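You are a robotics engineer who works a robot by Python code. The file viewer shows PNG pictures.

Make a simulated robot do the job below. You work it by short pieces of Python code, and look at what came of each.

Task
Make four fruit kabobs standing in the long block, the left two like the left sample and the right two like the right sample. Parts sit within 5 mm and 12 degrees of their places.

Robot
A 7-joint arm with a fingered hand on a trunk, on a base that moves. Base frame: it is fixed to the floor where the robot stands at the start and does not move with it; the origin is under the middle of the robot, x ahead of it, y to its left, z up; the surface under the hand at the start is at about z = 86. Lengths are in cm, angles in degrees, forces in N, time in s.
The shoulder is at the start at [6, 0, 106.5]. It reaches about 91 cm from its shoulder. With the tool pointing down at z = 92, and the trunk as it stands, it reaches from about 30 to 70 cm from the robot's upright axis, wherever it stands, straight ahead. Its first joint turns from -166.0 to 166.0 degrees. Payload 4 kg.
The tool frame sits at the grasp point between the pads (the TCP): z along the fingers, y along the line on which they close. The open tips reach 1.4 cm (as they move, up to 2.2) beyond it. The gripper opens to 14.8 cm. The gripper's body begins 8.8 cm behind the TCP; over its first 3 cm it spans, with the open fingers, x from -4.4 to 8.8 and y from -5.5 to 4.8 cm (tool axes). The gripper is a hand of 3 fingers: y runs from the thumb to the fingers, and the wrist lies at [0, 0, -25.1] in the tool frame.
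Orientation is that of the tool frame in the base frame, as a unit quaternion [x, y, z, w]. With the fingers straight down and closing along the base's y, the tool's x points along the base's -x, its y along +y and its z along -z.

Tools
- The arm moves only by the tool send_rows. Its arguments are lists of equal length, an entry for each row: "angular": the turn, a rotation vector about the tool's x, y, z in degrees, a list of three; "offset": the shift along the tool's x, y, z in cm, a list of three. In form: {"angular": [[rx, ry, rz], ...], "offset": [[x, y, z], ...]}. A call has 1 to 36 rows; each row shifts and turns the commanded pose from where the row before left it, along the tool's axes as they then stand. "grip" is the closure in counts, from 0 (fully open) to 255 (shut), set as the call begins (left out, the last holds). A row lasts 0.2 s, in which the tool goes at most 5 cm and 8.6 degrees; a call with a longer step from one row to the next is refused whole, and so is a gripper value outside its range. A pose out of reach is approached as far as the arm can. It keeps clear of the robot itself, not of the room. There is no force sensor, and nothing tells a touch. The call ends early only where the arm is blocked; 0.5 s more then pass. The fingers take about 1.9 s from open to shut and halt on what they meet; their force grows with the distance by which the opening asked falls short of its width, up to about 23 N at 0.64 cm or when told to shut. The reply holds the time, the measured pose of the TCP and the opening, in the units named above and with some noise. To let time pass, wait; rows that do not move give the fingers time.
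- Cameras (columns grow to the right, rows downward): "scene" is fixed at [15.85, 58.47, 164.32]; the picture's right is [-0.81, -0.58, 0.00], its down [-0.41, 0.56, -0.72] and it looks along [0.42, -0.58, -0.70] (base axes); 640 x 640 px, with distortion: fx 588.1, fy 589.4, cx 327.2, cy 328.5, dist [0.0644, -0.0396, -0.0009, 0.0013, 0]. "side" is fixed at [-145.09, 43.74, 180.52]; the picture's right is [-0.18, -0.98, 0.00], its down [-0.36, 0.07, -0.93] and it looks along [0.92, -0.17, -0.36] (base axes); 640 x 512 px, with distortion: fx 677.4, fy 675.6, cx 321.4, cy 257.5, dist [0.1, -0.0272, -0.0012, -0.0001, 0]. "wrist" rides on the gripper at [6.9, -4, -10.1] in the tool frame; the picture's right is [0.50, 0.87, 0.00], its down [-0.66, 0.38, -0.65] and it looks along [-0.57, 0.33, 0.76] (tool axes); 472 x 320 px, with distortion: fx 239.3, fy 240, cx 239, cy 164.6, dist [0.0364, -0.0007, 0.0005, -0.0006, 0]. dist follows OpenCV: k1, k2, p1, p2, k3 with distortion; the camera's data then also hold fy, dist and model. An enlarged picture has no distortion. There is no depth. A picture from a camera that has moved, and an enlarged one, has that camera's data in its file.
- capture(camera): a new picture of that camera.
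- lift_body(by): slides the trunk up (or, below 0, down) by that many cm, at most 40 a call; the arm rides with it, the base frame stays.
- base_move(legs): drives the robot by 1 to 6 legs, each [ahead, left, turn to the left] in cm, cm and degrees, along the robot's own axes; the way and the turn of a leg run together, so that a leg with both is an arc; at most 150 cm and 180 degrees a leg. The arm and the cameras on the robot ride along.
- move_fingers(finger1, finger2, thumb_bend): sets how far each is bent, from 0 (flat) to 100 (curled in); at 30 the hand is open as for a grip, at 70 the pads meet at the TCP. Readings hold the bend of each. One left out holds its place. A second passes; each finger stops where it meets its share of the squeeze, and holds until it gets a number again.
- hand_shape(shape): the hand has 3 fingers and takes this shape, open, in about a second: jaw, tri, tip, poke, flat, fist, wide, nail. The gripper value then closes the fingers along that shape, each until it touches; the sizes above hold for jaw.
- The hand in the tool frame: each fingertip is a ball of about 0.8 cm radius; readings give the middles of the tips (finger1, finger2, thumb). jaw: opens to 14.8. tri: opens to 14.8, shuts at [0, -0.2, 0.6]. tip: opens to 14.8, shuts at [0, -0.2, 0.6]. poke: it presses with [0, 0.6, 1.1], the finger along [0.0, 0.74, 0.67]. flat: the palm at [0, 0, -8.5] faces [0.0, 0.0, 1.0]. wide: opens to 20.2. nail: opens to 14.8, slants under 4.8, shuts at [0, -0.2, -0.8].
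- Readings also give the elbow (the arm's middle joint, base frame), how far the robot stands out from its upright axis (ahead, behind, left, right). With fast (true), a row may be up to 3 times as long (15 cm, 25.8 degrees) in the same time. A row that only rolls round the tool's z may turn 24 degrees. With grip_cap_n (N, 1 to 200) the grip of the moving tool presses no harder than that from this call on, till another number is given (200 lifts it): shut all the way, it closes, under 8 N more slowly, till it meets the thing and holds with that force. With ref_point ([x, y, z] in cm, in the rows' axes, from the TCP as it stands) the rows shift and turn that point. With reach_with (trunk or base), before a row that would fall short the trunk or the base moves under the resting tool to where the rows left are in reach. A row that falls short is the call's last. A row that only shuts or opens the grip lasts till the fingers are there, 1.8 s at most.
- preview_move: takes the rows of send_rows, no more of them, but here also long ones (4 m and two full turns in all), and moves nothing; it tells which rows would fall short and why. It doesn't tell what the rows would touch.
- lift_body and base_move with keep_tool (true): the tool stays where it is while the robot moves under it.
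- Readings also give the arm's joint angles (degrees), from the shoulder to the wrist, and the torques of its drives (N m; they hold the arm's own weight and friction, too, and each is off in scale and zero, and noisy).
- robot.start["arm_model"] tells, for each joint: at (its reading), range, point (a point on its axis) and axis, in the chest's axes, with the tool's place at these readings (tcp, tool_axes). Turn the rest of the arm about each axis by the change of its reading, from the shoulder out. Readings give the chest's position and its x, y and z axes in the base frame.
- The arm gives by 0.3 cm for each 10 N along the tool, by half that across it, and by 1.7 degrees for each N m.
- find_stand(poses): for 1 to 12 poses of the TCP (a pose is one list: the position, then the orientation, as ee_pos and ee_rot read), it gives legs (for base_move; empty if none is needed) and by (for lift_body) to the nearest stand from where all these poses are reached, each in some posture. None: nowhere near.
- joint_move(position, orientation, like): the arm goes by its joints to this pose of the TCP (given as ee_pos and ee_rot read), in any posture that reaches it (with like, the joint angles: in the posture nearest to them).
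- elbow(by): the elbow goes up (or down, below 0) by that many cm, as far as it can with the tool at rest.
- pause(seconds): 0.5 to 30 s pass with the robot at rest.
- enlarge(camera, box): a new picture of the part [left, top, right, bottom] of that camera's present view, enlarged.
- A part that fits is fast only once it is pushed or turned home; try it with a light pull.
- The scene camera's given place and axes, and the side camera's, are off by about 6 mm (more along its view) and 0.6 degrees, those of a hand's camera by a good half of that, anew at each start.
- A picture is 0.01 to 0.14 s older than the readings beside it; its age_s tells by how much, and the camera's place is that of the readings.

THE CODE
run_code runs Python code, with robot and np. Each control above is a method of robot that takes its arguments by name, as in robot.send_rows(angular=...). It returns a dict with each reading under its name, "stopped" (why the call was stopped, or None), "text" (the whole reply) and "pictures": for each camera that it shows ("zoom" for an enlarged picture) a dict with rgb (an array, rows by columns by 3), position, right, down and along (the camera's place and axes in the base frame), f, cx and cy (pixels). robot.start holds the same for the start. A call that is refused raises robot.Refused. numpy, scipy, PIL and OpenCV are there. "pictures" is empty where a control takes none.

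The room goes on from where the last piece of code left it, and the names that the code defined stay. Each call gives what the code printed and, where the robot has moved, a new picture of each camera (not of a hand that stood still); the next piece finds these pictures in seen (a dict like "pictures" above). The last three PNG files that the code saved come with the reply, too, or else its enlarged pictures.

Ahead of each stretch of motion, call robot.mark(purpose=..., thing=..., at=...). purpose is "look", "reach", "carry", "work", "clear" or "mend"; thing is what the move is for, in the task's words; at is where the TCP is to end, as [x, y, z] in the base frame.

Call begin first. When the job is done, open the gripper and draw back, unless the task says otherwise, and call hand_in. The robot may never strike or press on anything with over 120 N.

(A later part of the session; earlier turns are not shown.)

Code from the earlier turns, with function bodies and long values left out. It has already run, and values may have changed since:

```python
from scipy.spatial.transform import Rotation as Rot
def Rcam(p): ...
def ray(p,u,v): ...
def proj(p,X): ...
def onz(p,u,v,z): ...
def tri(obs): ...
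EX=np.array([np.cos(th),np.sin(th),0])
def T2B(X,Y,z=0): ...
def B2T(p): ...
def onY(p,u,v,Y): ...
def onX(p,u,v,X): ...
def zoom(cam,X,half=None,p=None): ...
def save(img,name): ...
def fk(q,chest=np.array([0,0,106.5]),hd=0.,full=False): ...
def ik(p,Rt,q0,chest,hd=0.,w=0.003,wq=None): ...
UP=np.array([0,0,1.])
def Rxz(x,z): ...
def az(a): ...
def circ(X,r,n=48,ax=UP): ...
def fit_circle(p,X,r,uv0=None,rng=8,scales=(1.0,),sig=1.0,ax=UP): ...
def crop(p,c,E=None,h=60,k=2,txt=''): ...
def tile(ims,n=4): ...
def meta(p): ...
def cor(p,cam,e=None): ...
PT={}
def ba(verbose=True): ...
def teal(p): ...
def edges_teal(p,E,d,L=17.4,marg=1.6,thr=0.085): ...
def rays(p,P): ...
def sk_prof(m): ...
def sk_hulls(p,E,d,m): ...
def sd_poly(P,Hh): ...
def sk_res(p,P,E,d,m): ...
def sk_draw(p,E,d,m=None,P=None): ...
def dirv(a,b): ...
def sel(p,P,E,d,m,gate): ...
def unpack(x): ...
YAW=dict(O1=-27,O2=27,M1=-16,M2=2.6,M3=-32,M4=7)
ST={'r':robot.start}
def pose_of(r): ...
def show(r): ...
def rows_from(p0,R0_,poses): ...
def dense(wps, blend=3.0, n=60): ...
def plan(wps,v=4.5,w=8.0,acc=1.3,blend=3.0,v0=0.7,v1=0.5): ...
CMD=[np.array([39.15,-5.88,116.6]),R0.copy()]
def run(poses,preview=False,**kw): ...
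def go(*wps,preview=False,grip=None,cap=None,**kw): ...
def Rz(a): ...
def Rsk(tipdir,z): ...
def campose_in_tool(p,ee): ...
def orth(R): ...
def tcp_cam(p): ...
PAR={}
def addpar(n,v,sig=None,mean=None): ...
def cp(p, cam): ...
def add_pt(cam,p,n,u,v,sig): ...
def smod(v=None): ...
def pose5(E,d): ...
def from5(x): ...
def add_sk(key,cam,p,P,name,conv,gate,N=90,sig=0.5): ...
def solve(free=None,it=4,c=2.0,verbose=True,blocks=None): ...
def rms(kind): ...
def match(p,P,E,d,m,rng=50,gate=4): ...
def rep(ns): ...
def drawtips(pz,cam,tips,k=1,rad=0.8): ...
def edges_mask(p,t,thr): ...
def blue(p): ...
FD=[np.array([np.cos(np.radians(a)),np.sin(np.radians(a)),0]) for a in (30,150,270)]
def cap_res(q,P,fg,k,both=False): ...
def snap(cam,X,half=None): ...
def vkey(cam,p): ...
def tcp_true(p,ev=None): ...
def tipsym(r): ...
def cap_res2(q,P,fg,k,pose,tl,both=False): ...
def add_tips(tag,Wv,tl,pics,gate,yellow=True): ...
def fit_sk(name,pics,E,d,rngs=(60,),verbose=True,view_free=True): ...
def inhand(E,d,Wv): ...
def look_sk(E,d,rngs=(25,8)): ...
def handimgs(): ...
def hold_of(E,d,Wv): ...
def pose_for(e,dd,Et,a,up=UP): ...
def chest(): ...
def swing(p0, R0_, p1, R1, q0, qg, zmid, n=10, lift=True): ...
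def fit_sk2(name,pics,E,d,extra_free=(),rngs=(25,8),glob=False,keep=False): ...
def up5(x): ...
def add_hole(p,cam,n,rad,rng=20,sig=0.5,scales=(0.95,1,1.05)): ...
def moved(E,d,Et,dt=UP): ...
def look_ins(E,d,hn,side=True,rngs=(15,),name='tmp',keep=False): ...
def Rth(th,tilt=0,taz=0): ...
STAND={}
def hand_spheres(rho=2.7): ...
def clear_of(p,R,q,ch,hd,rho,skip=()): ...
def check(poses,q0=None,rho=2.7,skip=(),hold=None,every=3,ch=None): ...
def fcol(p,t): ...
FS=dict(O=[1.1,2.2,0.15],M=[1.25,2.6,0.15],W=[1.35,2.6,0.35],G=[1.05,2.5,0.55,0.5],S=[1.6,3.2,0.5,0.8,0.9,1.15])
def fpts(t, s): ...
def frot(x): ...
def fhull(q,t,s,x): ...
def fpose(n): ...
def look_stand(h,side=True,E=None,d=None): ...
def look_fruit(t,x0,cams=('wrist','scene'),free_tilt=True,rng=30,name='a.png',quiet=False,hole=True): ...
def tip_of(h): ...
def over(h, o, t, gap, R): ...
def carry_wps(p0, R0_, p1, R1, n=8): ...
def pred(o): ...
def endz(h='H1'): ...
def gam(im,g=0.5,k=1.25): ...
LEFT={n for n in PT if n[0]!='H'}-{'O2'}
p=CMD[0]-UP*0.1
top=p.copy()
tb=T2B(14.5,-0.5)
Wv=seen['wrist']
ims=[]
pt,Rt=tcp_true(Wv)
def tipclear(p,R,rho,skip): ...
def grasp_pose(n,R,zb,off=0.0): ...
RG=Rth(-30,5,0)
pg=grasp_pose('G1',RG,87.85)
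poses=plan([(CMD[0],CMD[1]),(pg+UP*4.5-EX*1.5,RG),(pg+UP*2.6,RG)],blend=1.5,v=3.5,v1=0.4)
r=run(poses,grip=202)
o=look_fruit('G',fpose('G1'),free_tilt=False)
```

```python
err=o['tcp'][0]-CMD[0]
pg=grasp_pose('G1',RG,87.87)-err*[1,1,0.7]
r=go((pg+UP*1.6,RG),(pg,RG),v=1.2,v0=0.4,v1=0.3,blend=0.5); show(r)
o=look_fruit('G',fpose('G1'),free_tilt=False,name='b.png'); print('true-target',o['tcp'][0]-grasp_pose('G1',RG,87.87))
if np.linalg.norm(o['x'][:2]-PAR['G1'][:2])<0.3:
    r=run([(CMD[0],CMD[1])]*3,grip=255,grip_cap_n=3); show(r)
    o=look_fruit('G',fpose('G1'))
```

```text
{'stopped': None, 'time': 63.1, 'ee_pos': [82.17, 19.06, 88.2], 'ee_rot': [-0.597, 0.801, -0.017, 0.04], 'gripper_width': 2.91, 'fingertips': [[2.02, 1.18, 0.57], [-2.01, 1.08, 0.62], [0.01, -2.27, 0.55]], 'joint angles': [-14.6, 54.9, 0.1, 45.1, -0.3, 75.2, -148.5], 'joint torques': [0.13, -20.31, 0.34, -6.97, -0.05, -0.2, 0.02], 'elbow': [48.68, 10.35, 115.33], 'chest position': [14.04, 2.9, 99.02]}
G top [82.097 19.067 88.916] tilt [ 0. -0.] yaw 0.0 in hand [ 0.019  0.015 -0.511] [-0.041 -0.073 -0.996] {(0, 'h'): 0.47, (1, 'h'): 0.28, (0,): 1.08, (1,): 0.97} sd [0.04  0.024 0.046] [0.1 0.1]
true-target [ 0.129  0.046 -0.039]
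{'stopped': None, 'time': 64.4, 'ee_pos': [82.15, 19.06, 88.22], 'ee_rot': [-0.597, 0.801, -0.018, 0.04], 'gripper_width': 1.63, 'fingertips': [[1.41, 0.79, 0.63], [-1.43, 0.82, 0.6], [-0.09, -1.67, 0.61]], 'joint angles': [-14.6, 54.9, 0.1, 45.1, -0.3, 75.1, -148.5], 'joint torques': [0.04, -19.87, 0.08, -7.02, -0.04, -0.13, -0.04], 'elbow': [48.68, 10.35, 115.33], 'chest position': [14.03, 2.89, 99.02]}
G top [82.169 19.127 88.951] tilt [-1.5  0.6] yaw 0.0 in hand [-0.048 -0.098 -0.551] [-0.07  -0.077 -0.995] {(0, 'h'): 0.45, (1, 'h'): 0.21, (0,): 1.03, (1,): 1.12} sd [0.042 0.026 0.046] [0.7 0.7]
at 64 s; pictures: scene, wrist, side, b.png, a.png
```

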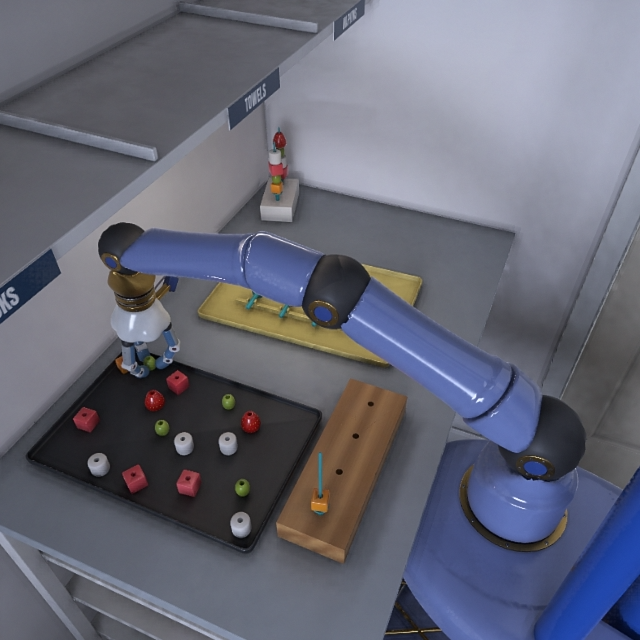

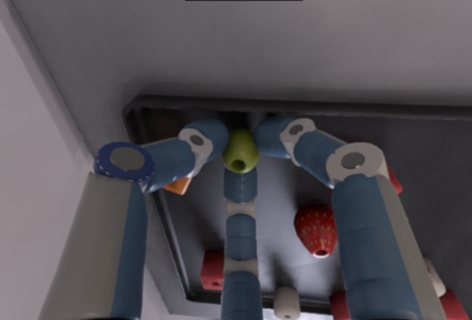

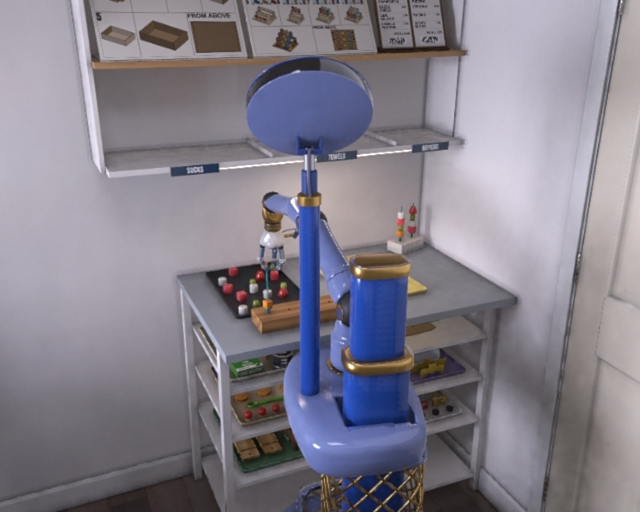

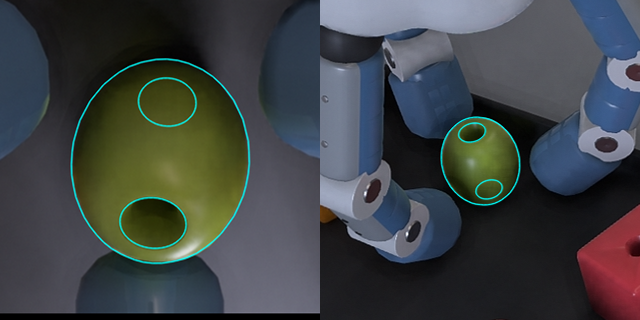

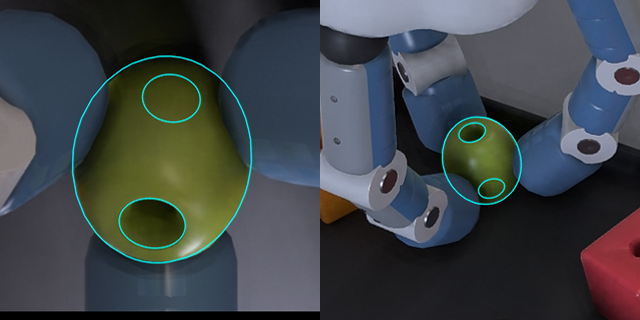

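```python
def Rthread(o,tha=-66):
    R=Rth(tha); a=R@o['ax']; c=np.cross(a,UP); n_=np.linalg.norm(c)
    return (Rot.from_rotvec(c/n_*np.arcsin(n_)).as_matrix() if n_>1e-9 else np.eye(3))@R
def carry(n,h,o,tha=-66,gap=0.7,name='a.png',cams=('wrist','scene','side'),dry=False):
    t=n[0]; R1=Rthread(o,tha); p1=over(h,o,t,gap,R1); p0=CMD[0]+UP*4.2
    wps=[(CMD[0],CMD[1]),(p0,CMD[1])]+carry_wps(p0,CMD[1],p1,R1)
    poses=plan(wps,blend=2.0,v0=0.4,v1=0.3); check(poses,rho=2,every=0 if not dry else 1)
    if dry: return
    robot.mark(purpose='carry',thing=NAME[t],at=[float(p1[0]),float(p1[1]),float(zfin(h,t,o))])
    r=run(poses); show(r); LEFT.discard(n)
    o=look_fruit(t,pred(o),cams=cams,name=name); bot=o['x'][:3]-frot(o['x'])[:,2]*FS[t][1]; print('bottom - tip',bot-tip_of(h)); return o
NAME=dict(O='orange cube',G='grape',M='melon cube',W='marshmallow',S='strawberry')
HT=dict(O=2.2,G=2.5,M=2.6,W=2.55,S=3.15)
TOP={h:92.15 for h in ('H1','H2','H3','H4')}; TOP['H1']=94.32
def zfin(h,t,o): return max(96.6,TOP[h]+HT[t]+0.1+o['top'][2])
look_stand('H1')
o=carry('G1','H1',o)
```

```text
H1 end-hole [ 0.039  0.032 -2.98 ] dir [-0.001  0.002  1.   ] tip-hole [ 0.019  0.061 14.177] {0: 0.74, 1: 1.14} [0.017 0.017 0.021 0.001 0.001]
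n 15 min clear: skewers 1.6 block 9.5 shelf 4.4 low 87.6 ik err 0.00
{'stopped': None, 'time': 67.8, 'ee_pos': [40.1, 25.44, 106.94], 'ee_rot': [-0.317, 0.947, -0.024, 0.047], 'gripper_width': 1.57, 'fingertips': [[1.47, 0.83, 0.61], [-1.43, 0.82, 0.6], [-0.09, -1.67, 0.61]], 'joint angles': [-40.9, -12.5, 9.6, 110.1, -3.1, 79.3, -76.1], 'joint torques': [0.56, -4.41, -0.4, -7.0, -0.04, -0.02, -0.06], 'elbow': [16.58, 0.78, 132.98], 'chest position': [14.06, 2.8, 99.04]}
G top [ 40.064  25.419 107.415] tilt [ 1.4 -2.1] yaw -36.0 in hand [-0.065 -0.01  -0.451] [-0.028 -0.074 -0.997] {(0, 'h'): 0.58, (1, 'h'): 0.17, (0,): 1.2, (1,): 1.6, (2,): 1.04} sd [0.016 0.014 0.015] [0.6 0.7]
bottom - tip [-0.05   0.026  0.625]
at 68 s; pictures: scene, wrist, side, a.png
```

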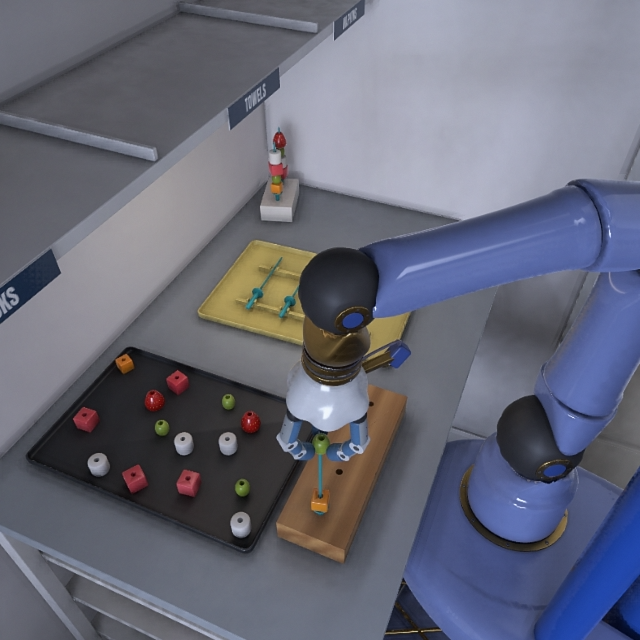

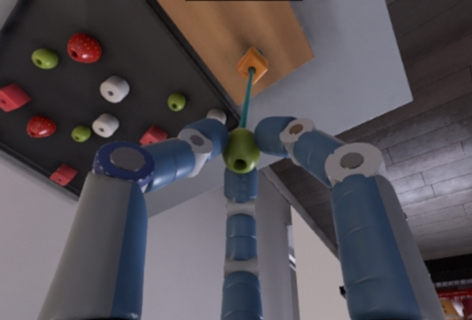

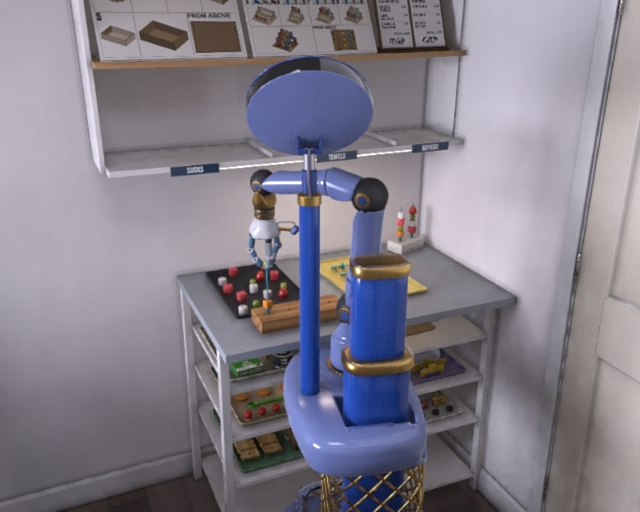

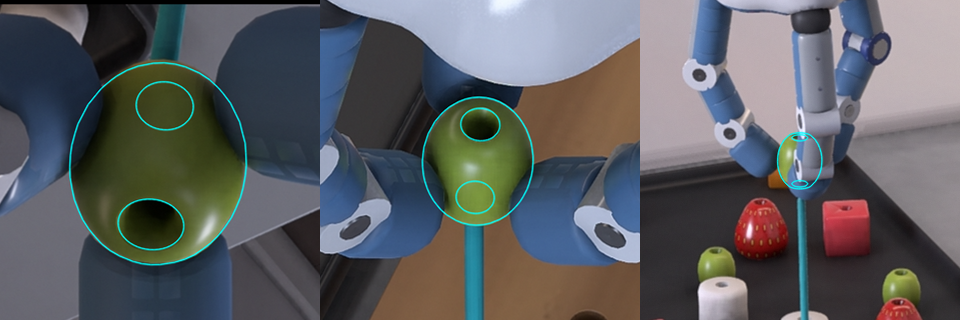

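```python
def thread(n,h,o,cams=('wrist','scene','side'),open_to=None,k=0.7):
    t=n[0]; ax=frot(o['x'])[:,2]; bot=o['x'][:3]-ax*FS[t][1]; tp=tip_of(h); axn=ax*(1-k)+UP*k; axn/=np.linalg.norm(axn)
    pA,RA=moved(bot,ax,np.r_[tp[:2],tp[2]+0.3],axn)
    r=go((pA,RA),(pA-UP*(FS[t][1]+0.8),RA),v=0.9,v0=0.25,acc=0.22,v1=0.7,blend=0.1)
    o2=look_fruit(t,pred(o),cams=cams,name=None,quiet=True)
    slip=np.linalg.norm(o2['top']-o['top']); tilt=np.degrees(np.linalg.norm(o2['x'][3:5])); off=(o2['x'][:3]-tp)[:2]
    print('after 3 cm: slip %.2f tilt %.1f top-tip'%(slip,tilt),off,'in hand',o2['top'],'stopped',r['stopped'])
    ims=o2['ims']
    if slip>0.3 or tilt>7 or np.linalg.norm(off)>0.4 or r['stopped']: save(np.hstack(ims),'a.png'); print('HOLD'); return o2,False
    ok=finish(n,h,o2,ims,open_to); return o2,ok
def finish(n,h,o2,ims=[],open_to=None):
    t=n[0]; p=CMD[0].copy(); p[:2]+=0.7*(PAR[h]+[0.02,0.02,0]-(o2['x'][:3]-frot(o2['x'])[:,2]*1.2))[:2]
    p[2]=max(96.6,CMD[0][2]-(o2['x'][2]-(TOP[h]+HT[t]+0.12)))
    r=go((p,CMD[1]),v=1.8,v0=0.7,acc=0.6,v1=0.3)
    robot.mark(purpose='clear',thing=NAME[t],at=(p+UP*10).tolist())
    r=run([(CMD[0],CMD[1])],grip=open_to or dict(O=186,G=192,M=180,W=183,S=176)[t]); show(r)
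    x0=pred(o2); x0[:2]=PAR[h][:2]; x0[2]=TOP[h]+HT[t]; x0[3:5]=0
    o3=look_fruit(t,x0,cams=('wrist','scene'),name=None,quiet=True,hole=False); print('rests with its top at %.2f (expected %.2f)'%(o3['x'][2],x0[2]),'off axis',(o3['x'][:3]-PAR[h])[:2],'tilt',np.degrees(o3['x'][3:5]))
    save(np.hstack(ims+o3['ims']),'a.png'); ok=abs(o3['x'][2]-x0[2])<0.35; TOP[h]+=HT[t]; return ok
o2,ok=thread('G1','H1',o); print(ok)
```

```text
after 3 cm: slip 0.05 tilt 1.5 top-tip [-0.009  0.022] in hand [-0.084  0.015 -0.418] stopped None
{'stopped': None, 'time': 72.3, 'ee_pos': [40.11, 25.51, 96.66], 'ee_rot': [-0.319, 0.947, -0.028, 0.031], 'gripper_width': 3.49, 'fingertips': [[2.17, 1.34, 0.68], [-2.14, 1.31, 0.62], [-0.01, -2.63, 0.66]], 'joint angles': [-40.7, -7.8, 10.5, 124.4, -3.7, 62.2, -74.3], 'joint torques': [0.1, -5.32, -0.12, -6.44, -0.1, -0.09, -0.03], 'elbow': [18.82, 2.93, 132.77], 'chest position': [14.06, 2.79, 99.04]}
rests with its top at 96.71 (expected 96.82) off axis [-0.02   0.094] tilt [-2.742 -0.19 ]
True
at 72 s; pictures: scene, wrist, side, a.png
```

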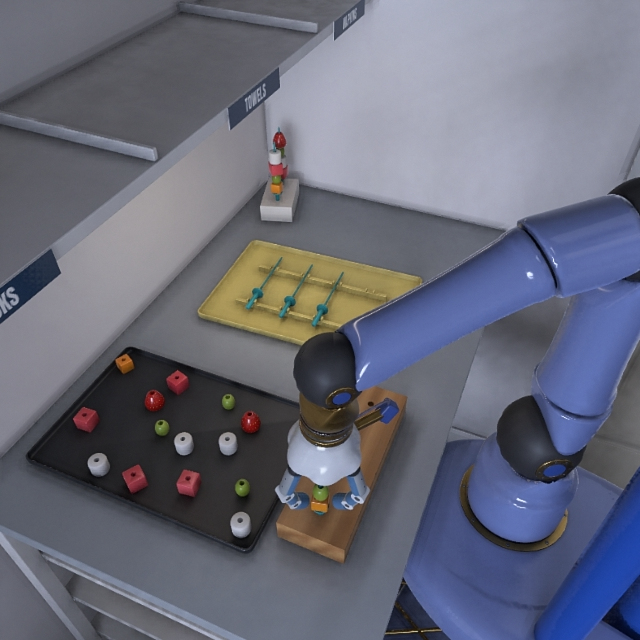

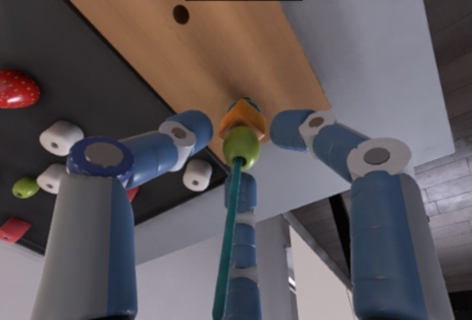

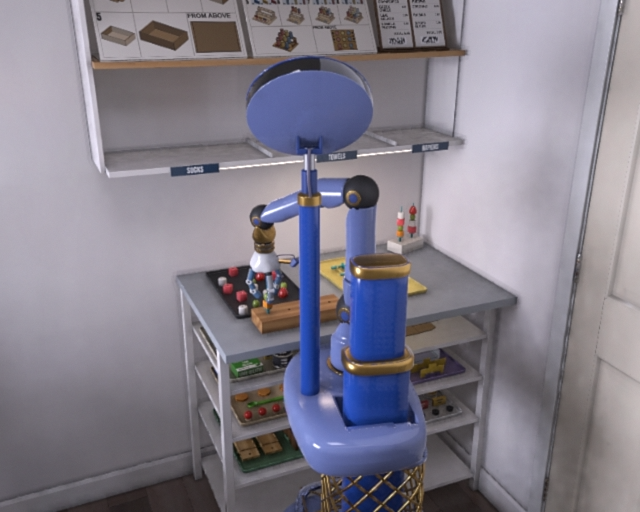

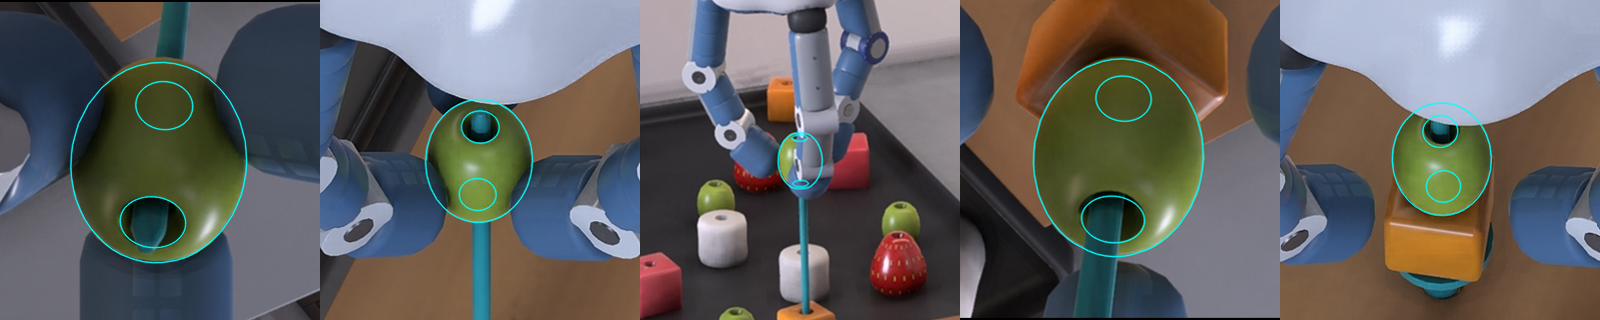

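```python
def reach(n,R,zb,off,grip,dry=False,from_skewer=True,ztop=107.3,every=0):
    t=n[0]; pg=grasp_pose(n,R,zb,off); p0,R0_=CMD; rv=Rot.from_matrix(R0_.T@R).as_rotvec(); Rm=lambda s:R0_@Rot.from_rotvec(rv*s).as_matrix()
    top=p0.copy(); top[2]=ztop; a=B2T(top); b=B2T(pg); L=np.linalg.norm((pg-top)[:2]); u=(pg-top)*[1,1,0]/L
    W=[(p0,R0_),(top+UP*0.5,R0_),(top+u*4.0+UP*0.3,Rm(0.1))]
    if b[0]>66:
        s=(62-a[0])/(b[0]-a[0]); m=top+(pg-top)*s; m[2]=96.0; W.append((m,Rm(min(1,s+0.2))))
        m=pg-u*1.5; m[2]=pg[2]+5.2; W.append((m,R))
    else:
        m=pg-u*1.0; m[2]=pg[2]+7.5; W.append((m,R))
    W+=[(pg+UP*4,R),(pg,R)]
    poses=plan(W,blend=1.6,v0=0.8,v1=0.3,acc=1.1); rho=0.8+7.4*(1-grip/255)
    print('tips clear',tipclear(pg,R,rho,n)); q=check(poses,rho=rho,every=every); print('q',q.round(0))
    if dry: print(run(poses,preview=True)['text']); return
    k=next(i for i,(p,_) in enumerate(poses) if p[2]>104)
    robot.mark(purpose='reach',thing=NAME[t],at=pg.tolist())
    r=run(poses,grip=grip); show(r)
    o=look_fruit(t,fpose(n),free_tilt=False,name='b.png'); print('true-target',o['tcp'][0]-pg,'fruit-known',o['x'][:3]-PAR[n]); o['pg']=pg; o['off']=off
    return o
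def close(n,o,cap=3,rows=3):
    t=n[0]; e=o['tcp'][0]-o['pg']-(o['x'][:3]-PAR[n])*[1,1,0]; p=CMD[0]-e*(np.abs(e)>0.12)*0.8
    r=run([(p,CMD[1])]*(rows+int(np.abs(p-CMD[0]).max()>0)),grip=255,grip_cap_n=cap); show(r)
    x0=o['x'].copy(); return look_fruit(t,x0)
RM=Rth(YAW['M2']-45,8,13)
reach('M2',RM,87.85,0.23,182,dry=True,every=1)
```

```text
tips clear [(0.2, 'floor'), (0.8, 'floor'), (0.86, 'floor')]
0 [45.  15.6 97.9] skewers 0.1 block 6.1 shelf 21.2 low 96.2  [-40.  -8.  10. 123.  -4.  64. -75.] 0.0
1 [ 45.   15.6 100.3] skewers 0.1 block 8.4 shelf 20.7 low 98.5  [-40. -10.  10. 119.  -3.  69. -75.] 0.0
2 [ 45.   15.6 103.7] skewers 0.1 block 11.9 shelf 20.5 low 102.0  [-40. -11.  10. 114.  -3.  75. -76.] 0.0
3 [ 45.8  15.5 107.6] skewers 2.1 block 15.8 shelf 19.7 low 105.9  [-39. -10.  10. 107.  -3.  82. -78.] 0.0
4 [ 50.   15.4 106.7] skewers 1.4 block 14.9 shelf 15.8 low 105.0  [-35.  -5.  10. 103.  -4.  79. -84.] 0.0
5 [ 53.3  15.2 103.8] skewers 1.2 block 11.9 shelf 12.7 low 102.0  [-33.  -0.  10. 104.  -4.  73. -89.] 0.0
6 [ 56.6  15.1 100.9] skewers 3.0 block 9.8 shelf 10.0 low 99.1  [-30.   5.  10. 104.  -5.  68. -94.] 0.0
7 [59.8 14.9 97.9] skewers 6.3 block 9.1 shelf 8.1 low 96.1  [-29.  10.  10. 102.  -6.  63. -98.] 0.0
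8 [63.6 14.8 95.8] skewers 10.1 block 10.6 shelf 6.5 low 94.0  [ -27.   16.   10.   98.   -7.   60. -102.] 0.0
9 [68.  14.6 95.4] skewers 14.5 block 13.9 shelf 4.5 low 93.5  [ -25.   23.   10.   89.   -7.   62. -106.] 0.0
10 [72.3 14.4 94.9] skewers 16.4 block 15.9 shelf 4.1 low 93.1  [ -24.   30.   10.   79.   -8.   65. -110.] 0.0
11 [76.7 14.2 94.5] skewers 14.2 block 15.0 shelf 4.1 low 92.6  [ -23.   38.   10.   67.   -8.   69. -113.] 0.0
12 [81.1 14.  94. ] skewers 11.1 block 13.5 shelf 5.0 low 92.1  [ -23.   47.   10.   51.   -9.   75. -117.] 0.0
13 [85.  13.8 93.4] skewers 5.4 block 10.2 shelf 5.8 low 91.5  [ -24.   61.   10.   24.  -10.   87. -122.] 0.0
14 [86.5 13.8 91.1] skewers 3.6 block 8.0 shelf 8.1 low 89.2  [ -25.   69.   10.   13.  -10.   90. -123.] 0.35
15 [86.5 13.8 89.3] skewers 3.5 block 7.6 shelf 10.0 low 87.3  [ -25.   71.   10.   13.  -10.   89. -123.] 0.02
16 [86.5 13.8 88.4] skewers 4.1 block 8.4 shelf 10.8 low 86.5  [ -24.   68.   10.   21.  -10.   84. -122.] 0.0
n 17 min clear: skewers 0.1 block 6.1 shelf 4.1 low 86.5 ik err 0.35
q [ -24.   68.   10.   21.  -10.   84. -122.]
would fall short: row 15 (row 15: the arm is stretched; short by 1.0 cm and 0.0 degrees; another posture of the arm reaches the last pose; with reach_with the robot looks for a place from which the rows are in reach)
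fingertips at the last pose, as now bent (base frame): [[78.9, 32.0, 87.6], [81.1, 35.8, 88.1], [83.4, 31.9, 88.1]]
at 72 s; pictures: scene, wrist, side
```

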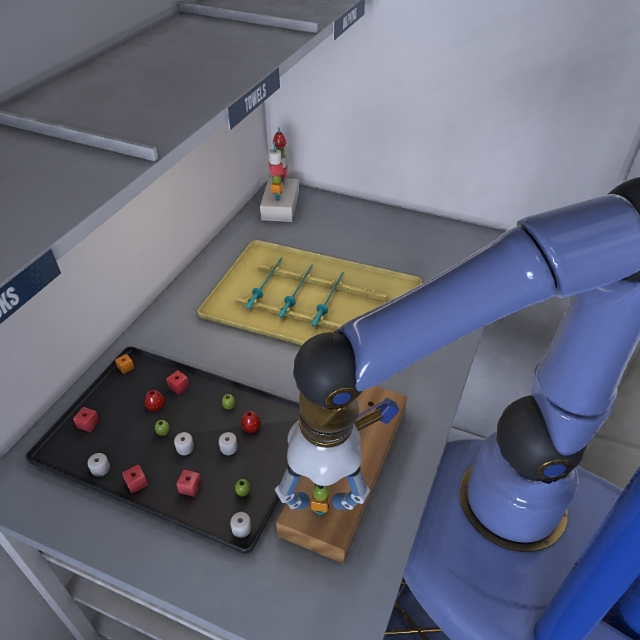

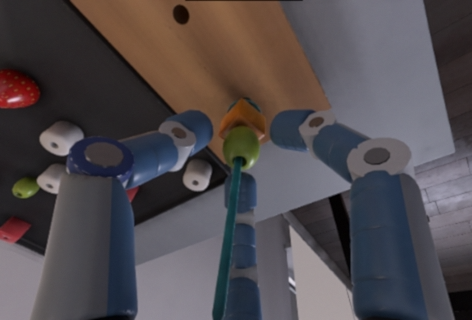

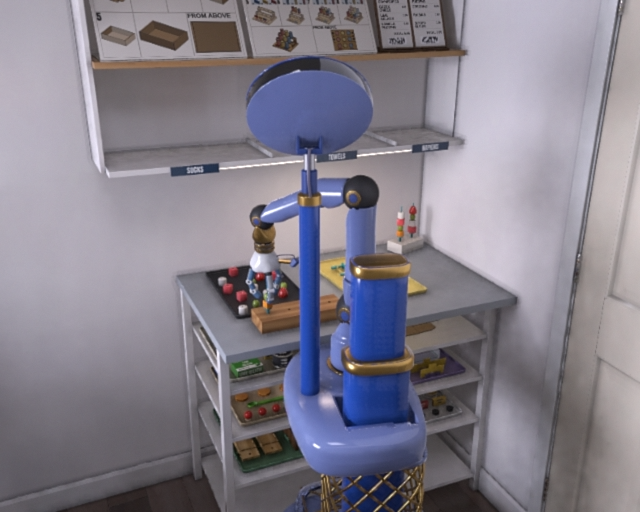

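```python
def reach_plan(n,R,zb,off,ztop=107.3):
    pg=grasp_pose(n,R,zb,off); p0,R0_=CMD; rv=Rot.from_matrix(R0_.T@R).as_rotvec(); Rm=lambda s:R0_@Rot.from_rotvec(rv*s).as_matrix()
    top=p0.copy(); top[2]=ztop; a=B2T(top); b=B2T(pg); L=np.linalg.norm((pg-top)[:2]); u=(pg-top)*[1,1,0]/L
    W=[(p0,R0_),(top+UP*0.5,R0_),(top+u*min(5.5,L*0.55)+UP*0.3,Rm(0.12))]
    if b[0]>66:
        s=(62.5-a[0])/(b[0]-a[0]); m=top+(pg-top)*s; m[2]=96.0; W.append((m,Rm(min(1,s+0.2))))
        m=pg-u*1.5; m[2]=pg[2]+5.2; W.append((m,R))
    else:
        m=pg-u*0.7; m[2]=pg[2]+7.5; W.append((m,R))
    W+=[(pg+UP*4,R),(pg,R)]
    return pg,plan(W,blend=1.6,v0=0.8,v1=0.3,acc=1.1)
def reach(n,R,zb,off,grip,dry=False,every=0,plan_=None):
    t=n[0]; pg,poses=plan_ or reach_plan(n,R,zb,off); rho=0.8+7.4*(1-grip/255)+0.05
    print('tips clear',tipclear(pg,R,rho,n)); q=check(poses,rho=rho,every=every); print('q',q.round(0))
    tx=run(poses,preview=True)['text']
    if dry or not tx.startswith('every row'): print(tx); return
    robot.mark(purpose='reach',thing=NAME[t],at=pg.tolist())
    r=run(poses,grip=grip); show(r)
    o=look_fruit(t,fpose(n),free_tilt=False,name='b.png'); print('true-target',o['tcp'][0]-pg,'fruit-known',o['x'][:3]-PAR[n]); o['pg']=pg; o['off']=off
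    return o
RM=Rth(YAW['M2']-45,12,13)
o=reach('M2',RM,88.05,0.23,182,every=2)
```

```text
tips clear [(0.19, 'floor'), (1.1, 'floor'), (1.06, 'back')]
0 [45.  15.6 97.9] skewers 0.1 block 6.1 shelf 21.2 low 96.2  [-40.  -8.  10. 123.  -4.  65. -75.] 0.0
2 [ 45.   15.6 103.7] skewers 0.1 block 11.9 shelf 20.5 low 102.0  [-40. -11.  10. 114.  -3.  75. -76.] 0.0
4 [ 50.2  15.4 107.4] skewers 2.0 block 15.5 shelf 15.7 low 105.6  [-35.  -5.  10. 102.  -4.  80. -84.] 0.0
6 [ 56.8  15.1 101.5] skewers 3.1 block 10.4 shelf 10.3 low 99.7  [-31.   4.  10. 103.  -5.  67. -93.] 0.0
8 [63.5 14.8 96. ] skewers 9.9 block 10.4 shelf 7.4 low 94.0  [ -27.   14.   10.  100.   -7.   57. -102.] 0.0
10 [72.2 14.4 95.1] skewers 16.7 block 16.0 shelf 4.4 low 93.0  [ -24.   27.   10.   83.   -8.   60. -109.] 0.0
12 [81.  14.  94.2] skewers 12.6 block 14.3 shelf 4.6 low 92.1  [ -23.   43.   10.   58.   -9.   68. -117.] 0.0
14 [86.5 13.8 91.3] skewers 7.7 block 11.2 shelf 8.2 low 89.2  [ -23.   58.   10.   35.  -10.   75. -121.] 0.0
16 [86.5 13.8 88.6] skewers 7.9 block 11.2 shelf 10.4 low 86.5  [ -23.   58.   10.   40.  -10.   70. -121.] 0.0
n 17 min clear: skewers 0.1 block 6.1 shelf 4.2 low 86.5 ik err 0.00
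q [ -23.   58.   10.   40.  -10.   70. -121.]
{'stopped': None, 'time': 76.2, 'ee_pos': [80.87, 33.12, 88.76], 'ee_rot': [-0.502, 0.859, -0.005, 0.106], 'gripper_width': 4.26, 'fingertips': [[2.48, 1.41, 0.58], [-2.55, 1.47, 0.61], [-0.12, -2.91, 0.51]], 'joint angles': [-25.0, 57.0, 3.6, 41.2, -3.1, 69.7, -122.9], 'joint torques': [-0.11, -20.5, 0.11, -6.87, -0.11, -0.31, 0.01], 'elbow': [47.11, 15.76, 114.05], 'chest position': [14.06, 2.79, 99.01]}
M top [80.996 33.322 88.987] tilt [ 0. -0.] yaw 2.3 in hand [-0.302 -0.028 -0.181] [-0.175 -0.115 -0.978] {(0, 'h'): 0.17, (1, 'h'): 0.11, (0,): 0.97, (1,): 0.83} sd [0.041 0.017 0.047] [0.1 0.1]
true-target [-0.207 -0.067  0.109] fruit-known [ 0.018 -0.006  0.006]
at 76 s; pictures: scene, wrist, side, b.png
```

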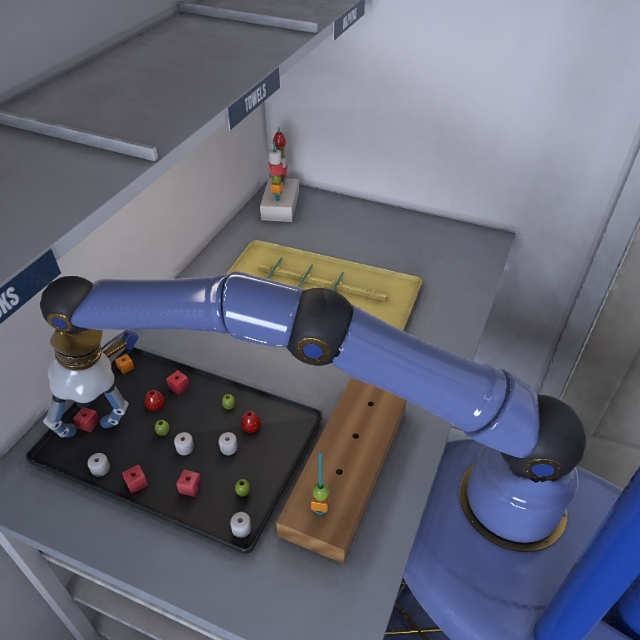

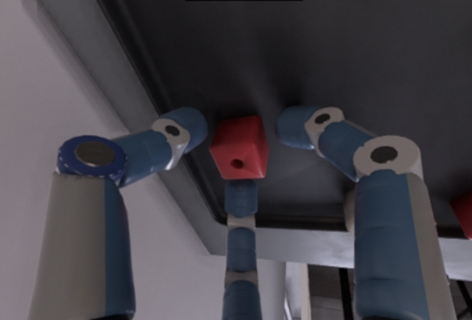

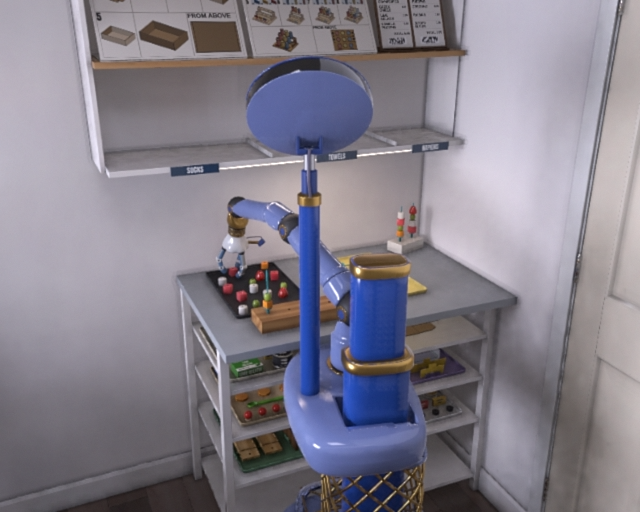

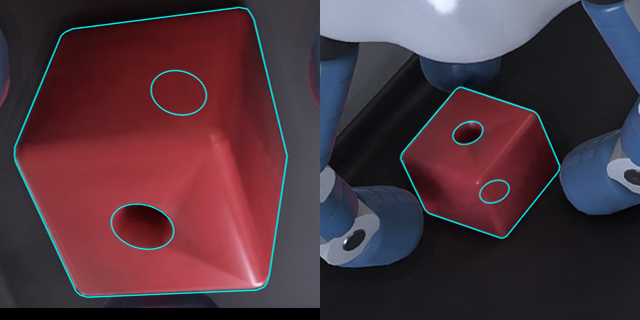

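```python
o=close('M2',o)
```

```text
{'stopped': None, 'time': 77.4, 'ee_pos': [81.03, 33.11, 88.69], 'ee_rot': [-0.502, 0.859, -0.005, 0.106], 'gripper_width': 2.7, 'fingertips': [[1.89, 1.19, 0.61], [-1.92, 1.18, 0.59], [-0.03, -2.13, 0.62]], 'joint angles': [-24.9, 57.5, 3.6, 40.4, -3.1, 70.1, -123.0], 'joint torques': [0.23, -19.9, 0.27, -7.03, -0.07, -0.28, -0.01], 'elbow': [47.45, 15.94, 114.21], 'chest position': [14.07, 2.8, 99.0]}
M top [80.894 33.381 88.908] tilt [ 0.4 -0.3] yaw 2.8 in hand [-0.269  0.307 -0.205] [-0.167 -0.112 -0.98 ] {(0, 'h'): 0.51, (1, 'h'): 0.17, (0,): 0.47, (1,): 0.58} sd [0.041 0.019 0.047] [0.5 0.4]
at 77 s; pictures: scene, wrist, side, a.png
```

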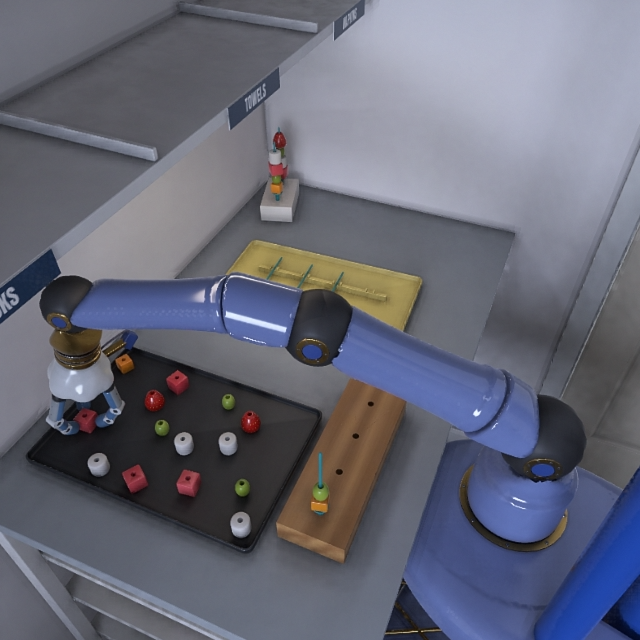

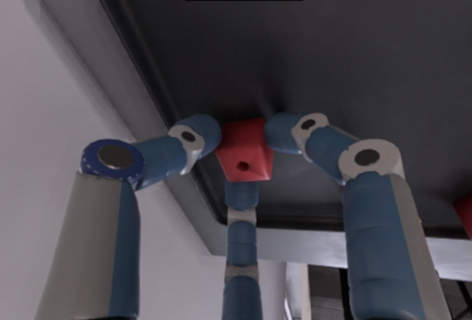

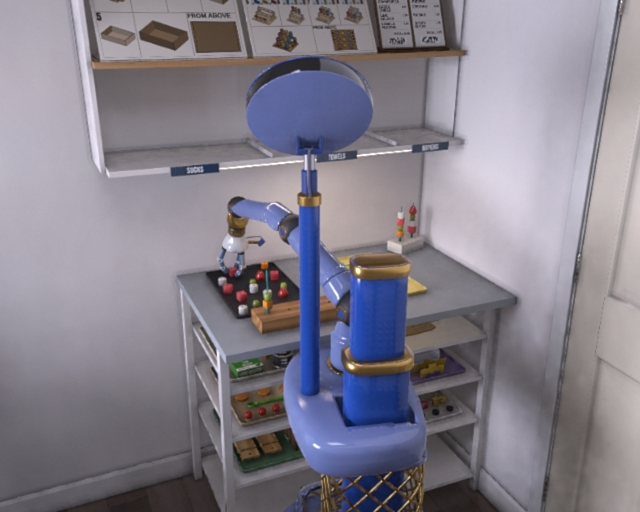

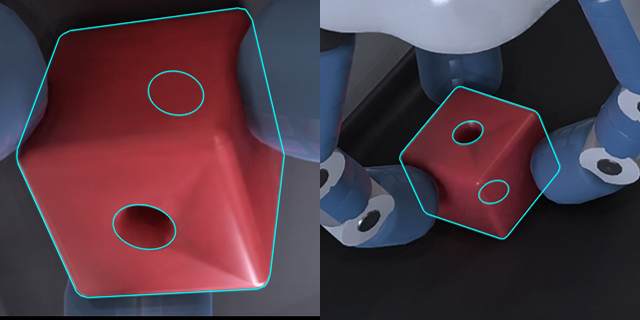

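```python
def carry(n,h,o,tha=-66,gap=0.7,name='a.png',cams=('wrist','scene','side'),dry=False,lift=4.2,wait=1):
    t=n[0]; R1=Rthread(o,tha); p1=over(h,o,t,gap,R1); p0=CMD[0]+UP*lift-EX*(0.5 if B2T(CMD[0])[0]>82 else 0)
    wps=[(CMD[0],CMD[1]),(p0,CMD[1])]+carry_wps(p0,CMD[1],p1,R1)
    poses=[(CMD[0],CMD[1])]*wait+plan(wps,blend=2.0,v0=0.4,v1=0.3); check(poses,rho=2,every=0 if not dry else 1)
    tx=run(poses,preview=True)['text']
    if dry or not tx.startswith('every row'): print(tx); return
    robot.mark(purpose='carry',thing=NAME[t],at=[float(p1[0]),float(p1[1]),float(zfin(h,t,o))])
    r=run(poses); show(r); LEFT.discard(n)
    o1=look_fruit(t,pred(o),cams=cams,name=name); bot=o1['x'][:3]-frot(o1['x'])[:,2]*FS[t][1]; print('moved in hand',o1['top']-o['top'],'bottom - tip',bot-tip_of(h)); return o1
look_stand('H1')
robot.mark(purpose='carry',thing='melon cube',at=(PAR['H1']+UP*9.2).tolist())
r=run([(CMD[0],CMD[1])]+plan([(CMD[0],CMD[1]),(CMD[0]+UP*3-EX*0.4,CMD[1])],v=1.5,v0=0.3,acc=0.6,v1=1.0)); show(r)
o1=look_fruit('M',pred(o),name='b.png')
if np.linalg.norm(o1['top']-o['top'])<0.25 and np.linalg.norm(o1['ax']-o['ax'])<0.07: o=carry('M2','H1',o1,lift=1.2,wait=0)
```

```text
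H1 end-hole [ 0.031  0.034 -2.965] dir [-0.002  0.002  1.   ] tip-hole [-0.001  0.075 14.192] {0: 0.83, 1: 0.98} [0.018 0.017 0.02  0.001 0.001]
{'stopped': None, 'time': 78.6, 'ee_pos': [80.62, 33.0, 91.8], 'ee_rot': [-0.502, 0.859, -0.005, 0.106], 'gripper_width': 2.76, 'fingertips': [[1.89, 1.19, 0.61], [-1.92, 1.18, 0.59], [-0.03, -2.13, 0.62]], 'joint angles': [-25.0, 56.3, 3.9, 37.2, -3.2, 74.4, -123.0], 'joint torques': [-0.09, -19.83, 0.58, -7.46, -0.03, -0.19, -0.03], 'elbow': [47.08, 15.92, 114.52], 'chest position': [14.08, 2.8, 99.0]}
M top [80.333 33.365 92.123] tilt [ 0.1 -0.8] yaw 2.8 in hand [-0.261  0.318 -0.212] [-0.166 -0.101 -0.981] {(0, 'h'): 0.25, (1, 'h'): 0.15, (0,): 0.62, (1,): 0.81} sd [0.042 0.02  0.047] [0.5 0.4]
n 14 min clear: skewers 1.8 block 9.2 shelf 5.0 low 90.6 ik err 0.00
{'stopped': None, 'time': 81.8, 'ee_pos': [40.0, 25.16, 107.4], 'ee_rot': [-0.319, 0.943, -0.02, 0.097], 'gripper_width': 2.82, 'fingertips': [[1.93, 1.16, 0.46], [-1.98, 1.02, 0.62], [-0.03, -2.13, 0.62]], 'joint angles': [-42.2, -16.9, 10.0, 113.4, -5.4, 75.4, -74.3], 'joint torques': [0.25, -3.22, -0.61, -7.2, -0.13, -0.16, -0.05], 'elbow': [14.91, -0.86, 132.22], 'chest position': [14.08, 2.86, 98.94]}
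M top [ 39.907  25.596 107.702] tilt [0.5 0.7] yaw -22.2 in hand [-0.359  0.305 -0.234] [-0.172 -0.117 -0.978] {(0, 'h'): 0.85, (1, 'h'): 0.41, (0,): 0.47, (1,): 0.9, (2,): 1.26} sd [0.01  0.012 0.014] [0.4 0.3]
moved in hand [-0.098 -0.013 -0.022] bottom - tip [-0.31   0.154  0.787]
at 82 s; pictures: scene, wrist, side, b.png, a.png
```

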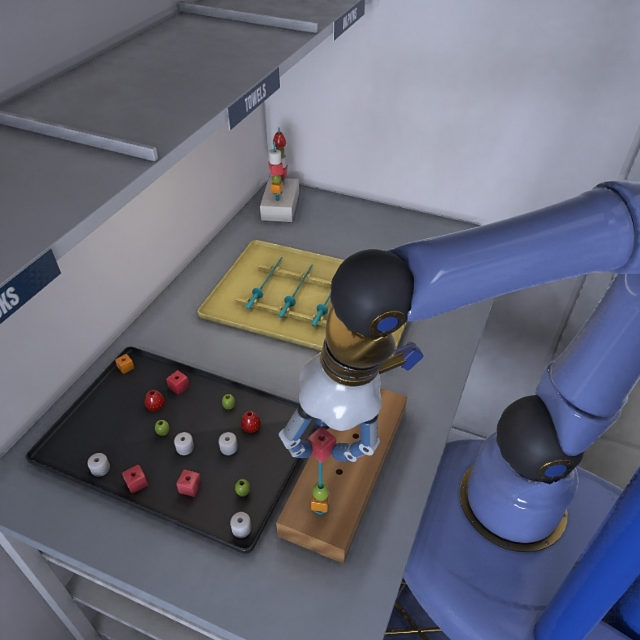

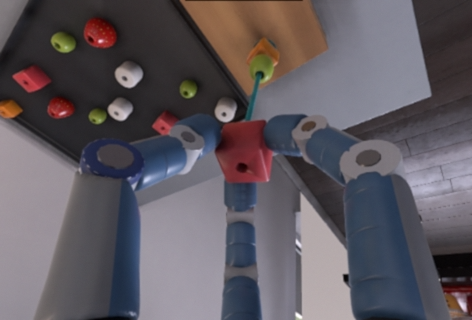

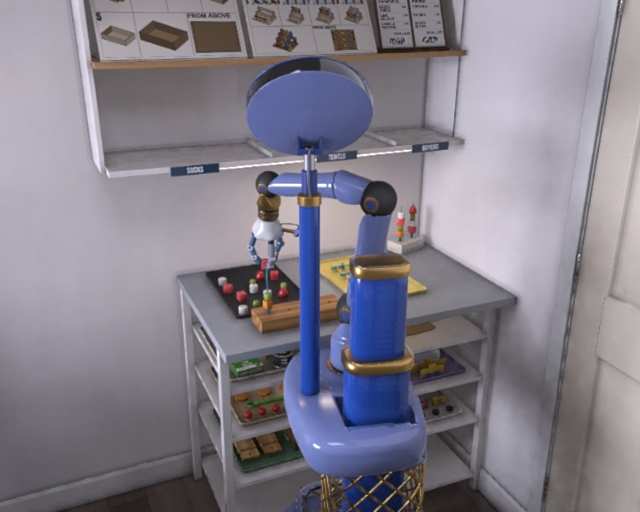

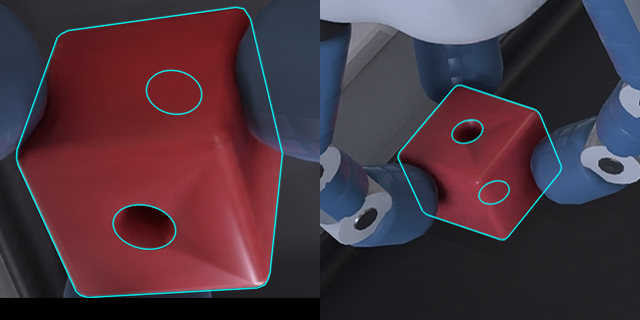

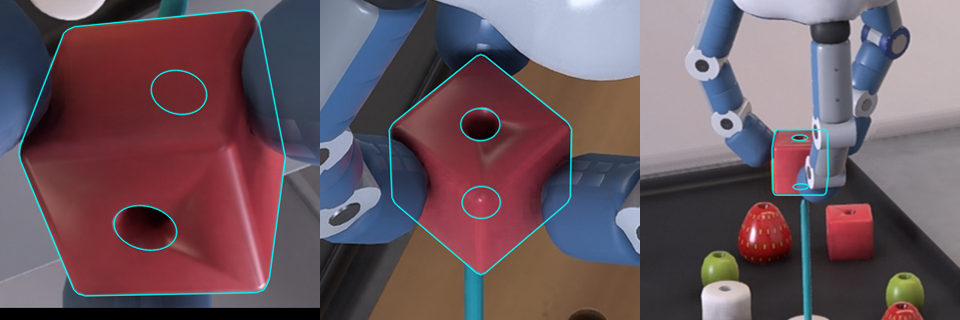

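```python
TOP['H1']=96.75
o2,ok=thread('M2','H1',o); print(ok)
```

```text
after 3 cm: slip 0.10 tilt 1.1 top-tip [ 0.211 -0.214] in hand [-0.264  0.287 -0.241] stopped None
{'stopped': None, 'time': 86.1, 'ee_pos': [40.34, 25.03, 99.21], 'ee_rot': [-0.319, 0.942, -0.025, 0.101], 'gripper_width': 4.16, 'fingertips': [[2.54, 1.54, 0.54], [-2.42, 1.48, 0.65], [-0.03, -2.93, 0.58]], 'joint angles': [-41.8, -14.5, 11.1, 126.3, -6.9, 60.2, -71.4], 'joint torques': [0.16, -4.03, -0.22, -7.18, -0.21, -0.15, -0.01], 'elbow': [16.06, -0.14, 132.24], 'chest position': [14.09, 2.86, 98.94]}
rests with its top at 99.39 (expected 99.35) off axis [0.107 0.134] tilt [-0.211 -0.12 ]
True
at 86 s; pictures: scene, wrist, side, a.png
```

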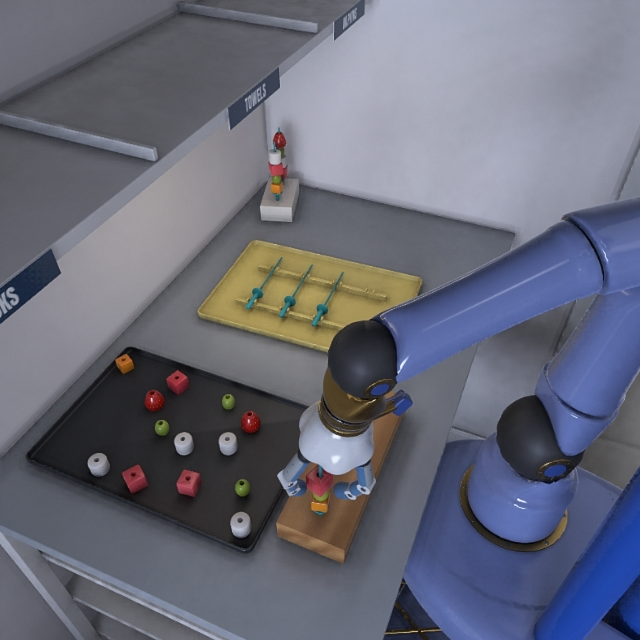

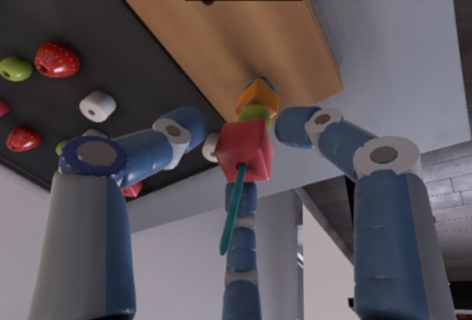

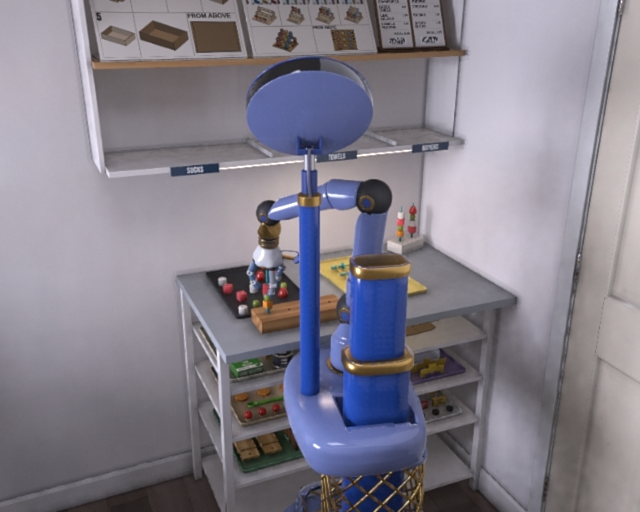

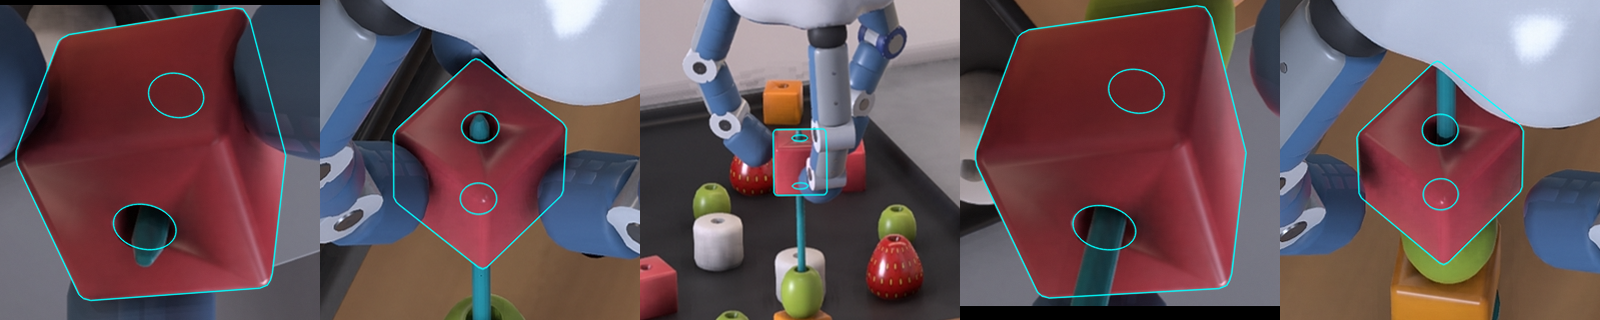

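```python
def carry_wps(p0,R0_,p1,R1):
    rv=Rot.from_matrix(R0_.T@R1).as_rotvec(); Rm=lambda t:R0_@Rot.from_rotvec(rv*t).as_matrix()
    a=B2T(p0); b=B2T(p1); L=np.linalg.norm((p1-p0)[:2]); u=(p0-p1)*[1,1,0]/L; W=[]
    if a[0]>63:
        t=(a[0]-62)/(a[0]-b[0]); m=p0+(p1-p0)*t; m[2]=max(p0[2],96.0); W.append((m,Rm(t)))
    k=min(8.0,L*0.75); m=p1+u*k; m[2]=p1[2]+0.3; W.append((m,Rm(max(1-k/L,0.85))))
    m=p1+u*2.5; m[2]=p1[2]+3.2; W.append((m,R1)); W+=[(p1+UP*3.0,R1),(p1,R1)]
    return W
o=reach('W2',Rth(-85,4,20),87.8,0.0,186)
if o: o=close('W2',o)
```

```text
tips clear [(0.4, 'floor'), (0.49, 'left'), (0.5, 'floor')]
n 15 min clear: skewers -0.1 block 8.2 shelf 4.3 low 86.7 ik err 0.00
q [-29.  52.  11.  50.  -9.  74. -71.]
{'stopped': None, 'time': 89.6, 'ee_pos': [72.54, 37.53, 88.38], 'ee_rot': [-0.16, 0.986, 0.012, 0.034], 'gripper_width': 3.98, 'fingertips': [[2.41, 1.43, 0.7], [-2.4, 1.39, 0.61], [0.03, -2.82, 0.59]], 'joint angles': [-33.0, 52.0, 1.2, 50.4, -1.3, 73.4, -74.3], 'joint torques': [0.16, -20.12, 0.15, -7.0, -0.07, -0.11, -0.01], 'elbow': [44.38, 18.62, 116.58], 'chest position': [14.09, 2.86, 98.93]}
W top [72.726 37.55  88.944] tilt [-0. -0.] yaw -0.0 in hand [-0.236  0.064 -0.506] [-0.069  0.014 -0.998] {(0, 'h'): 0.54, (1, 'h'): 1.7, (0,): 0.68, (1,): 2.21} sd [0.041 0.016 0.055] [0.1 0.1]
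true-target [-0.01  -0.156  0.043] fruit-known [ 0.129 -0.061 -0.031]
{'stopped': None, 'time': 90.8, 'ee_pos': [72.67, 37.71, 88.53], 'ee_rot': [-0.159, 0.987, 0.012, 0.034], 'gripper_width': 2.22, 'fingertips': [[1.75, 1.0, 0.67], [-1.79, 1.01, 0.65], [0.11, -1.81, 0.65]], 'joint angles': [-33.0, 52.2, 1.2, 49.8, -1.3, 73.8, -74.2], 'joint torques': [-0.11, -19.05, -0.01, -6.84, -0.05, -0.16, -0.02], 'elbow': [44.41, 18.73, 116.78], 'chest position': [14.1, 2.87, 98.93]}
W top [72.506 37.918 89.069] tilt [-1.3  0.2] yaw -0.0 in hand [-0.142  0.293 -0.529] [-0.081  0.034 -0.996] {(0, 'h'): 0.22, (1, 'h'): 0.44, (0,): 0.82, (1,): 2.06} sd [0.044 0.018 0.055] [0.5 0.7]
at 91 s; pictures: scene, wrist, side, b.png, a.png
```

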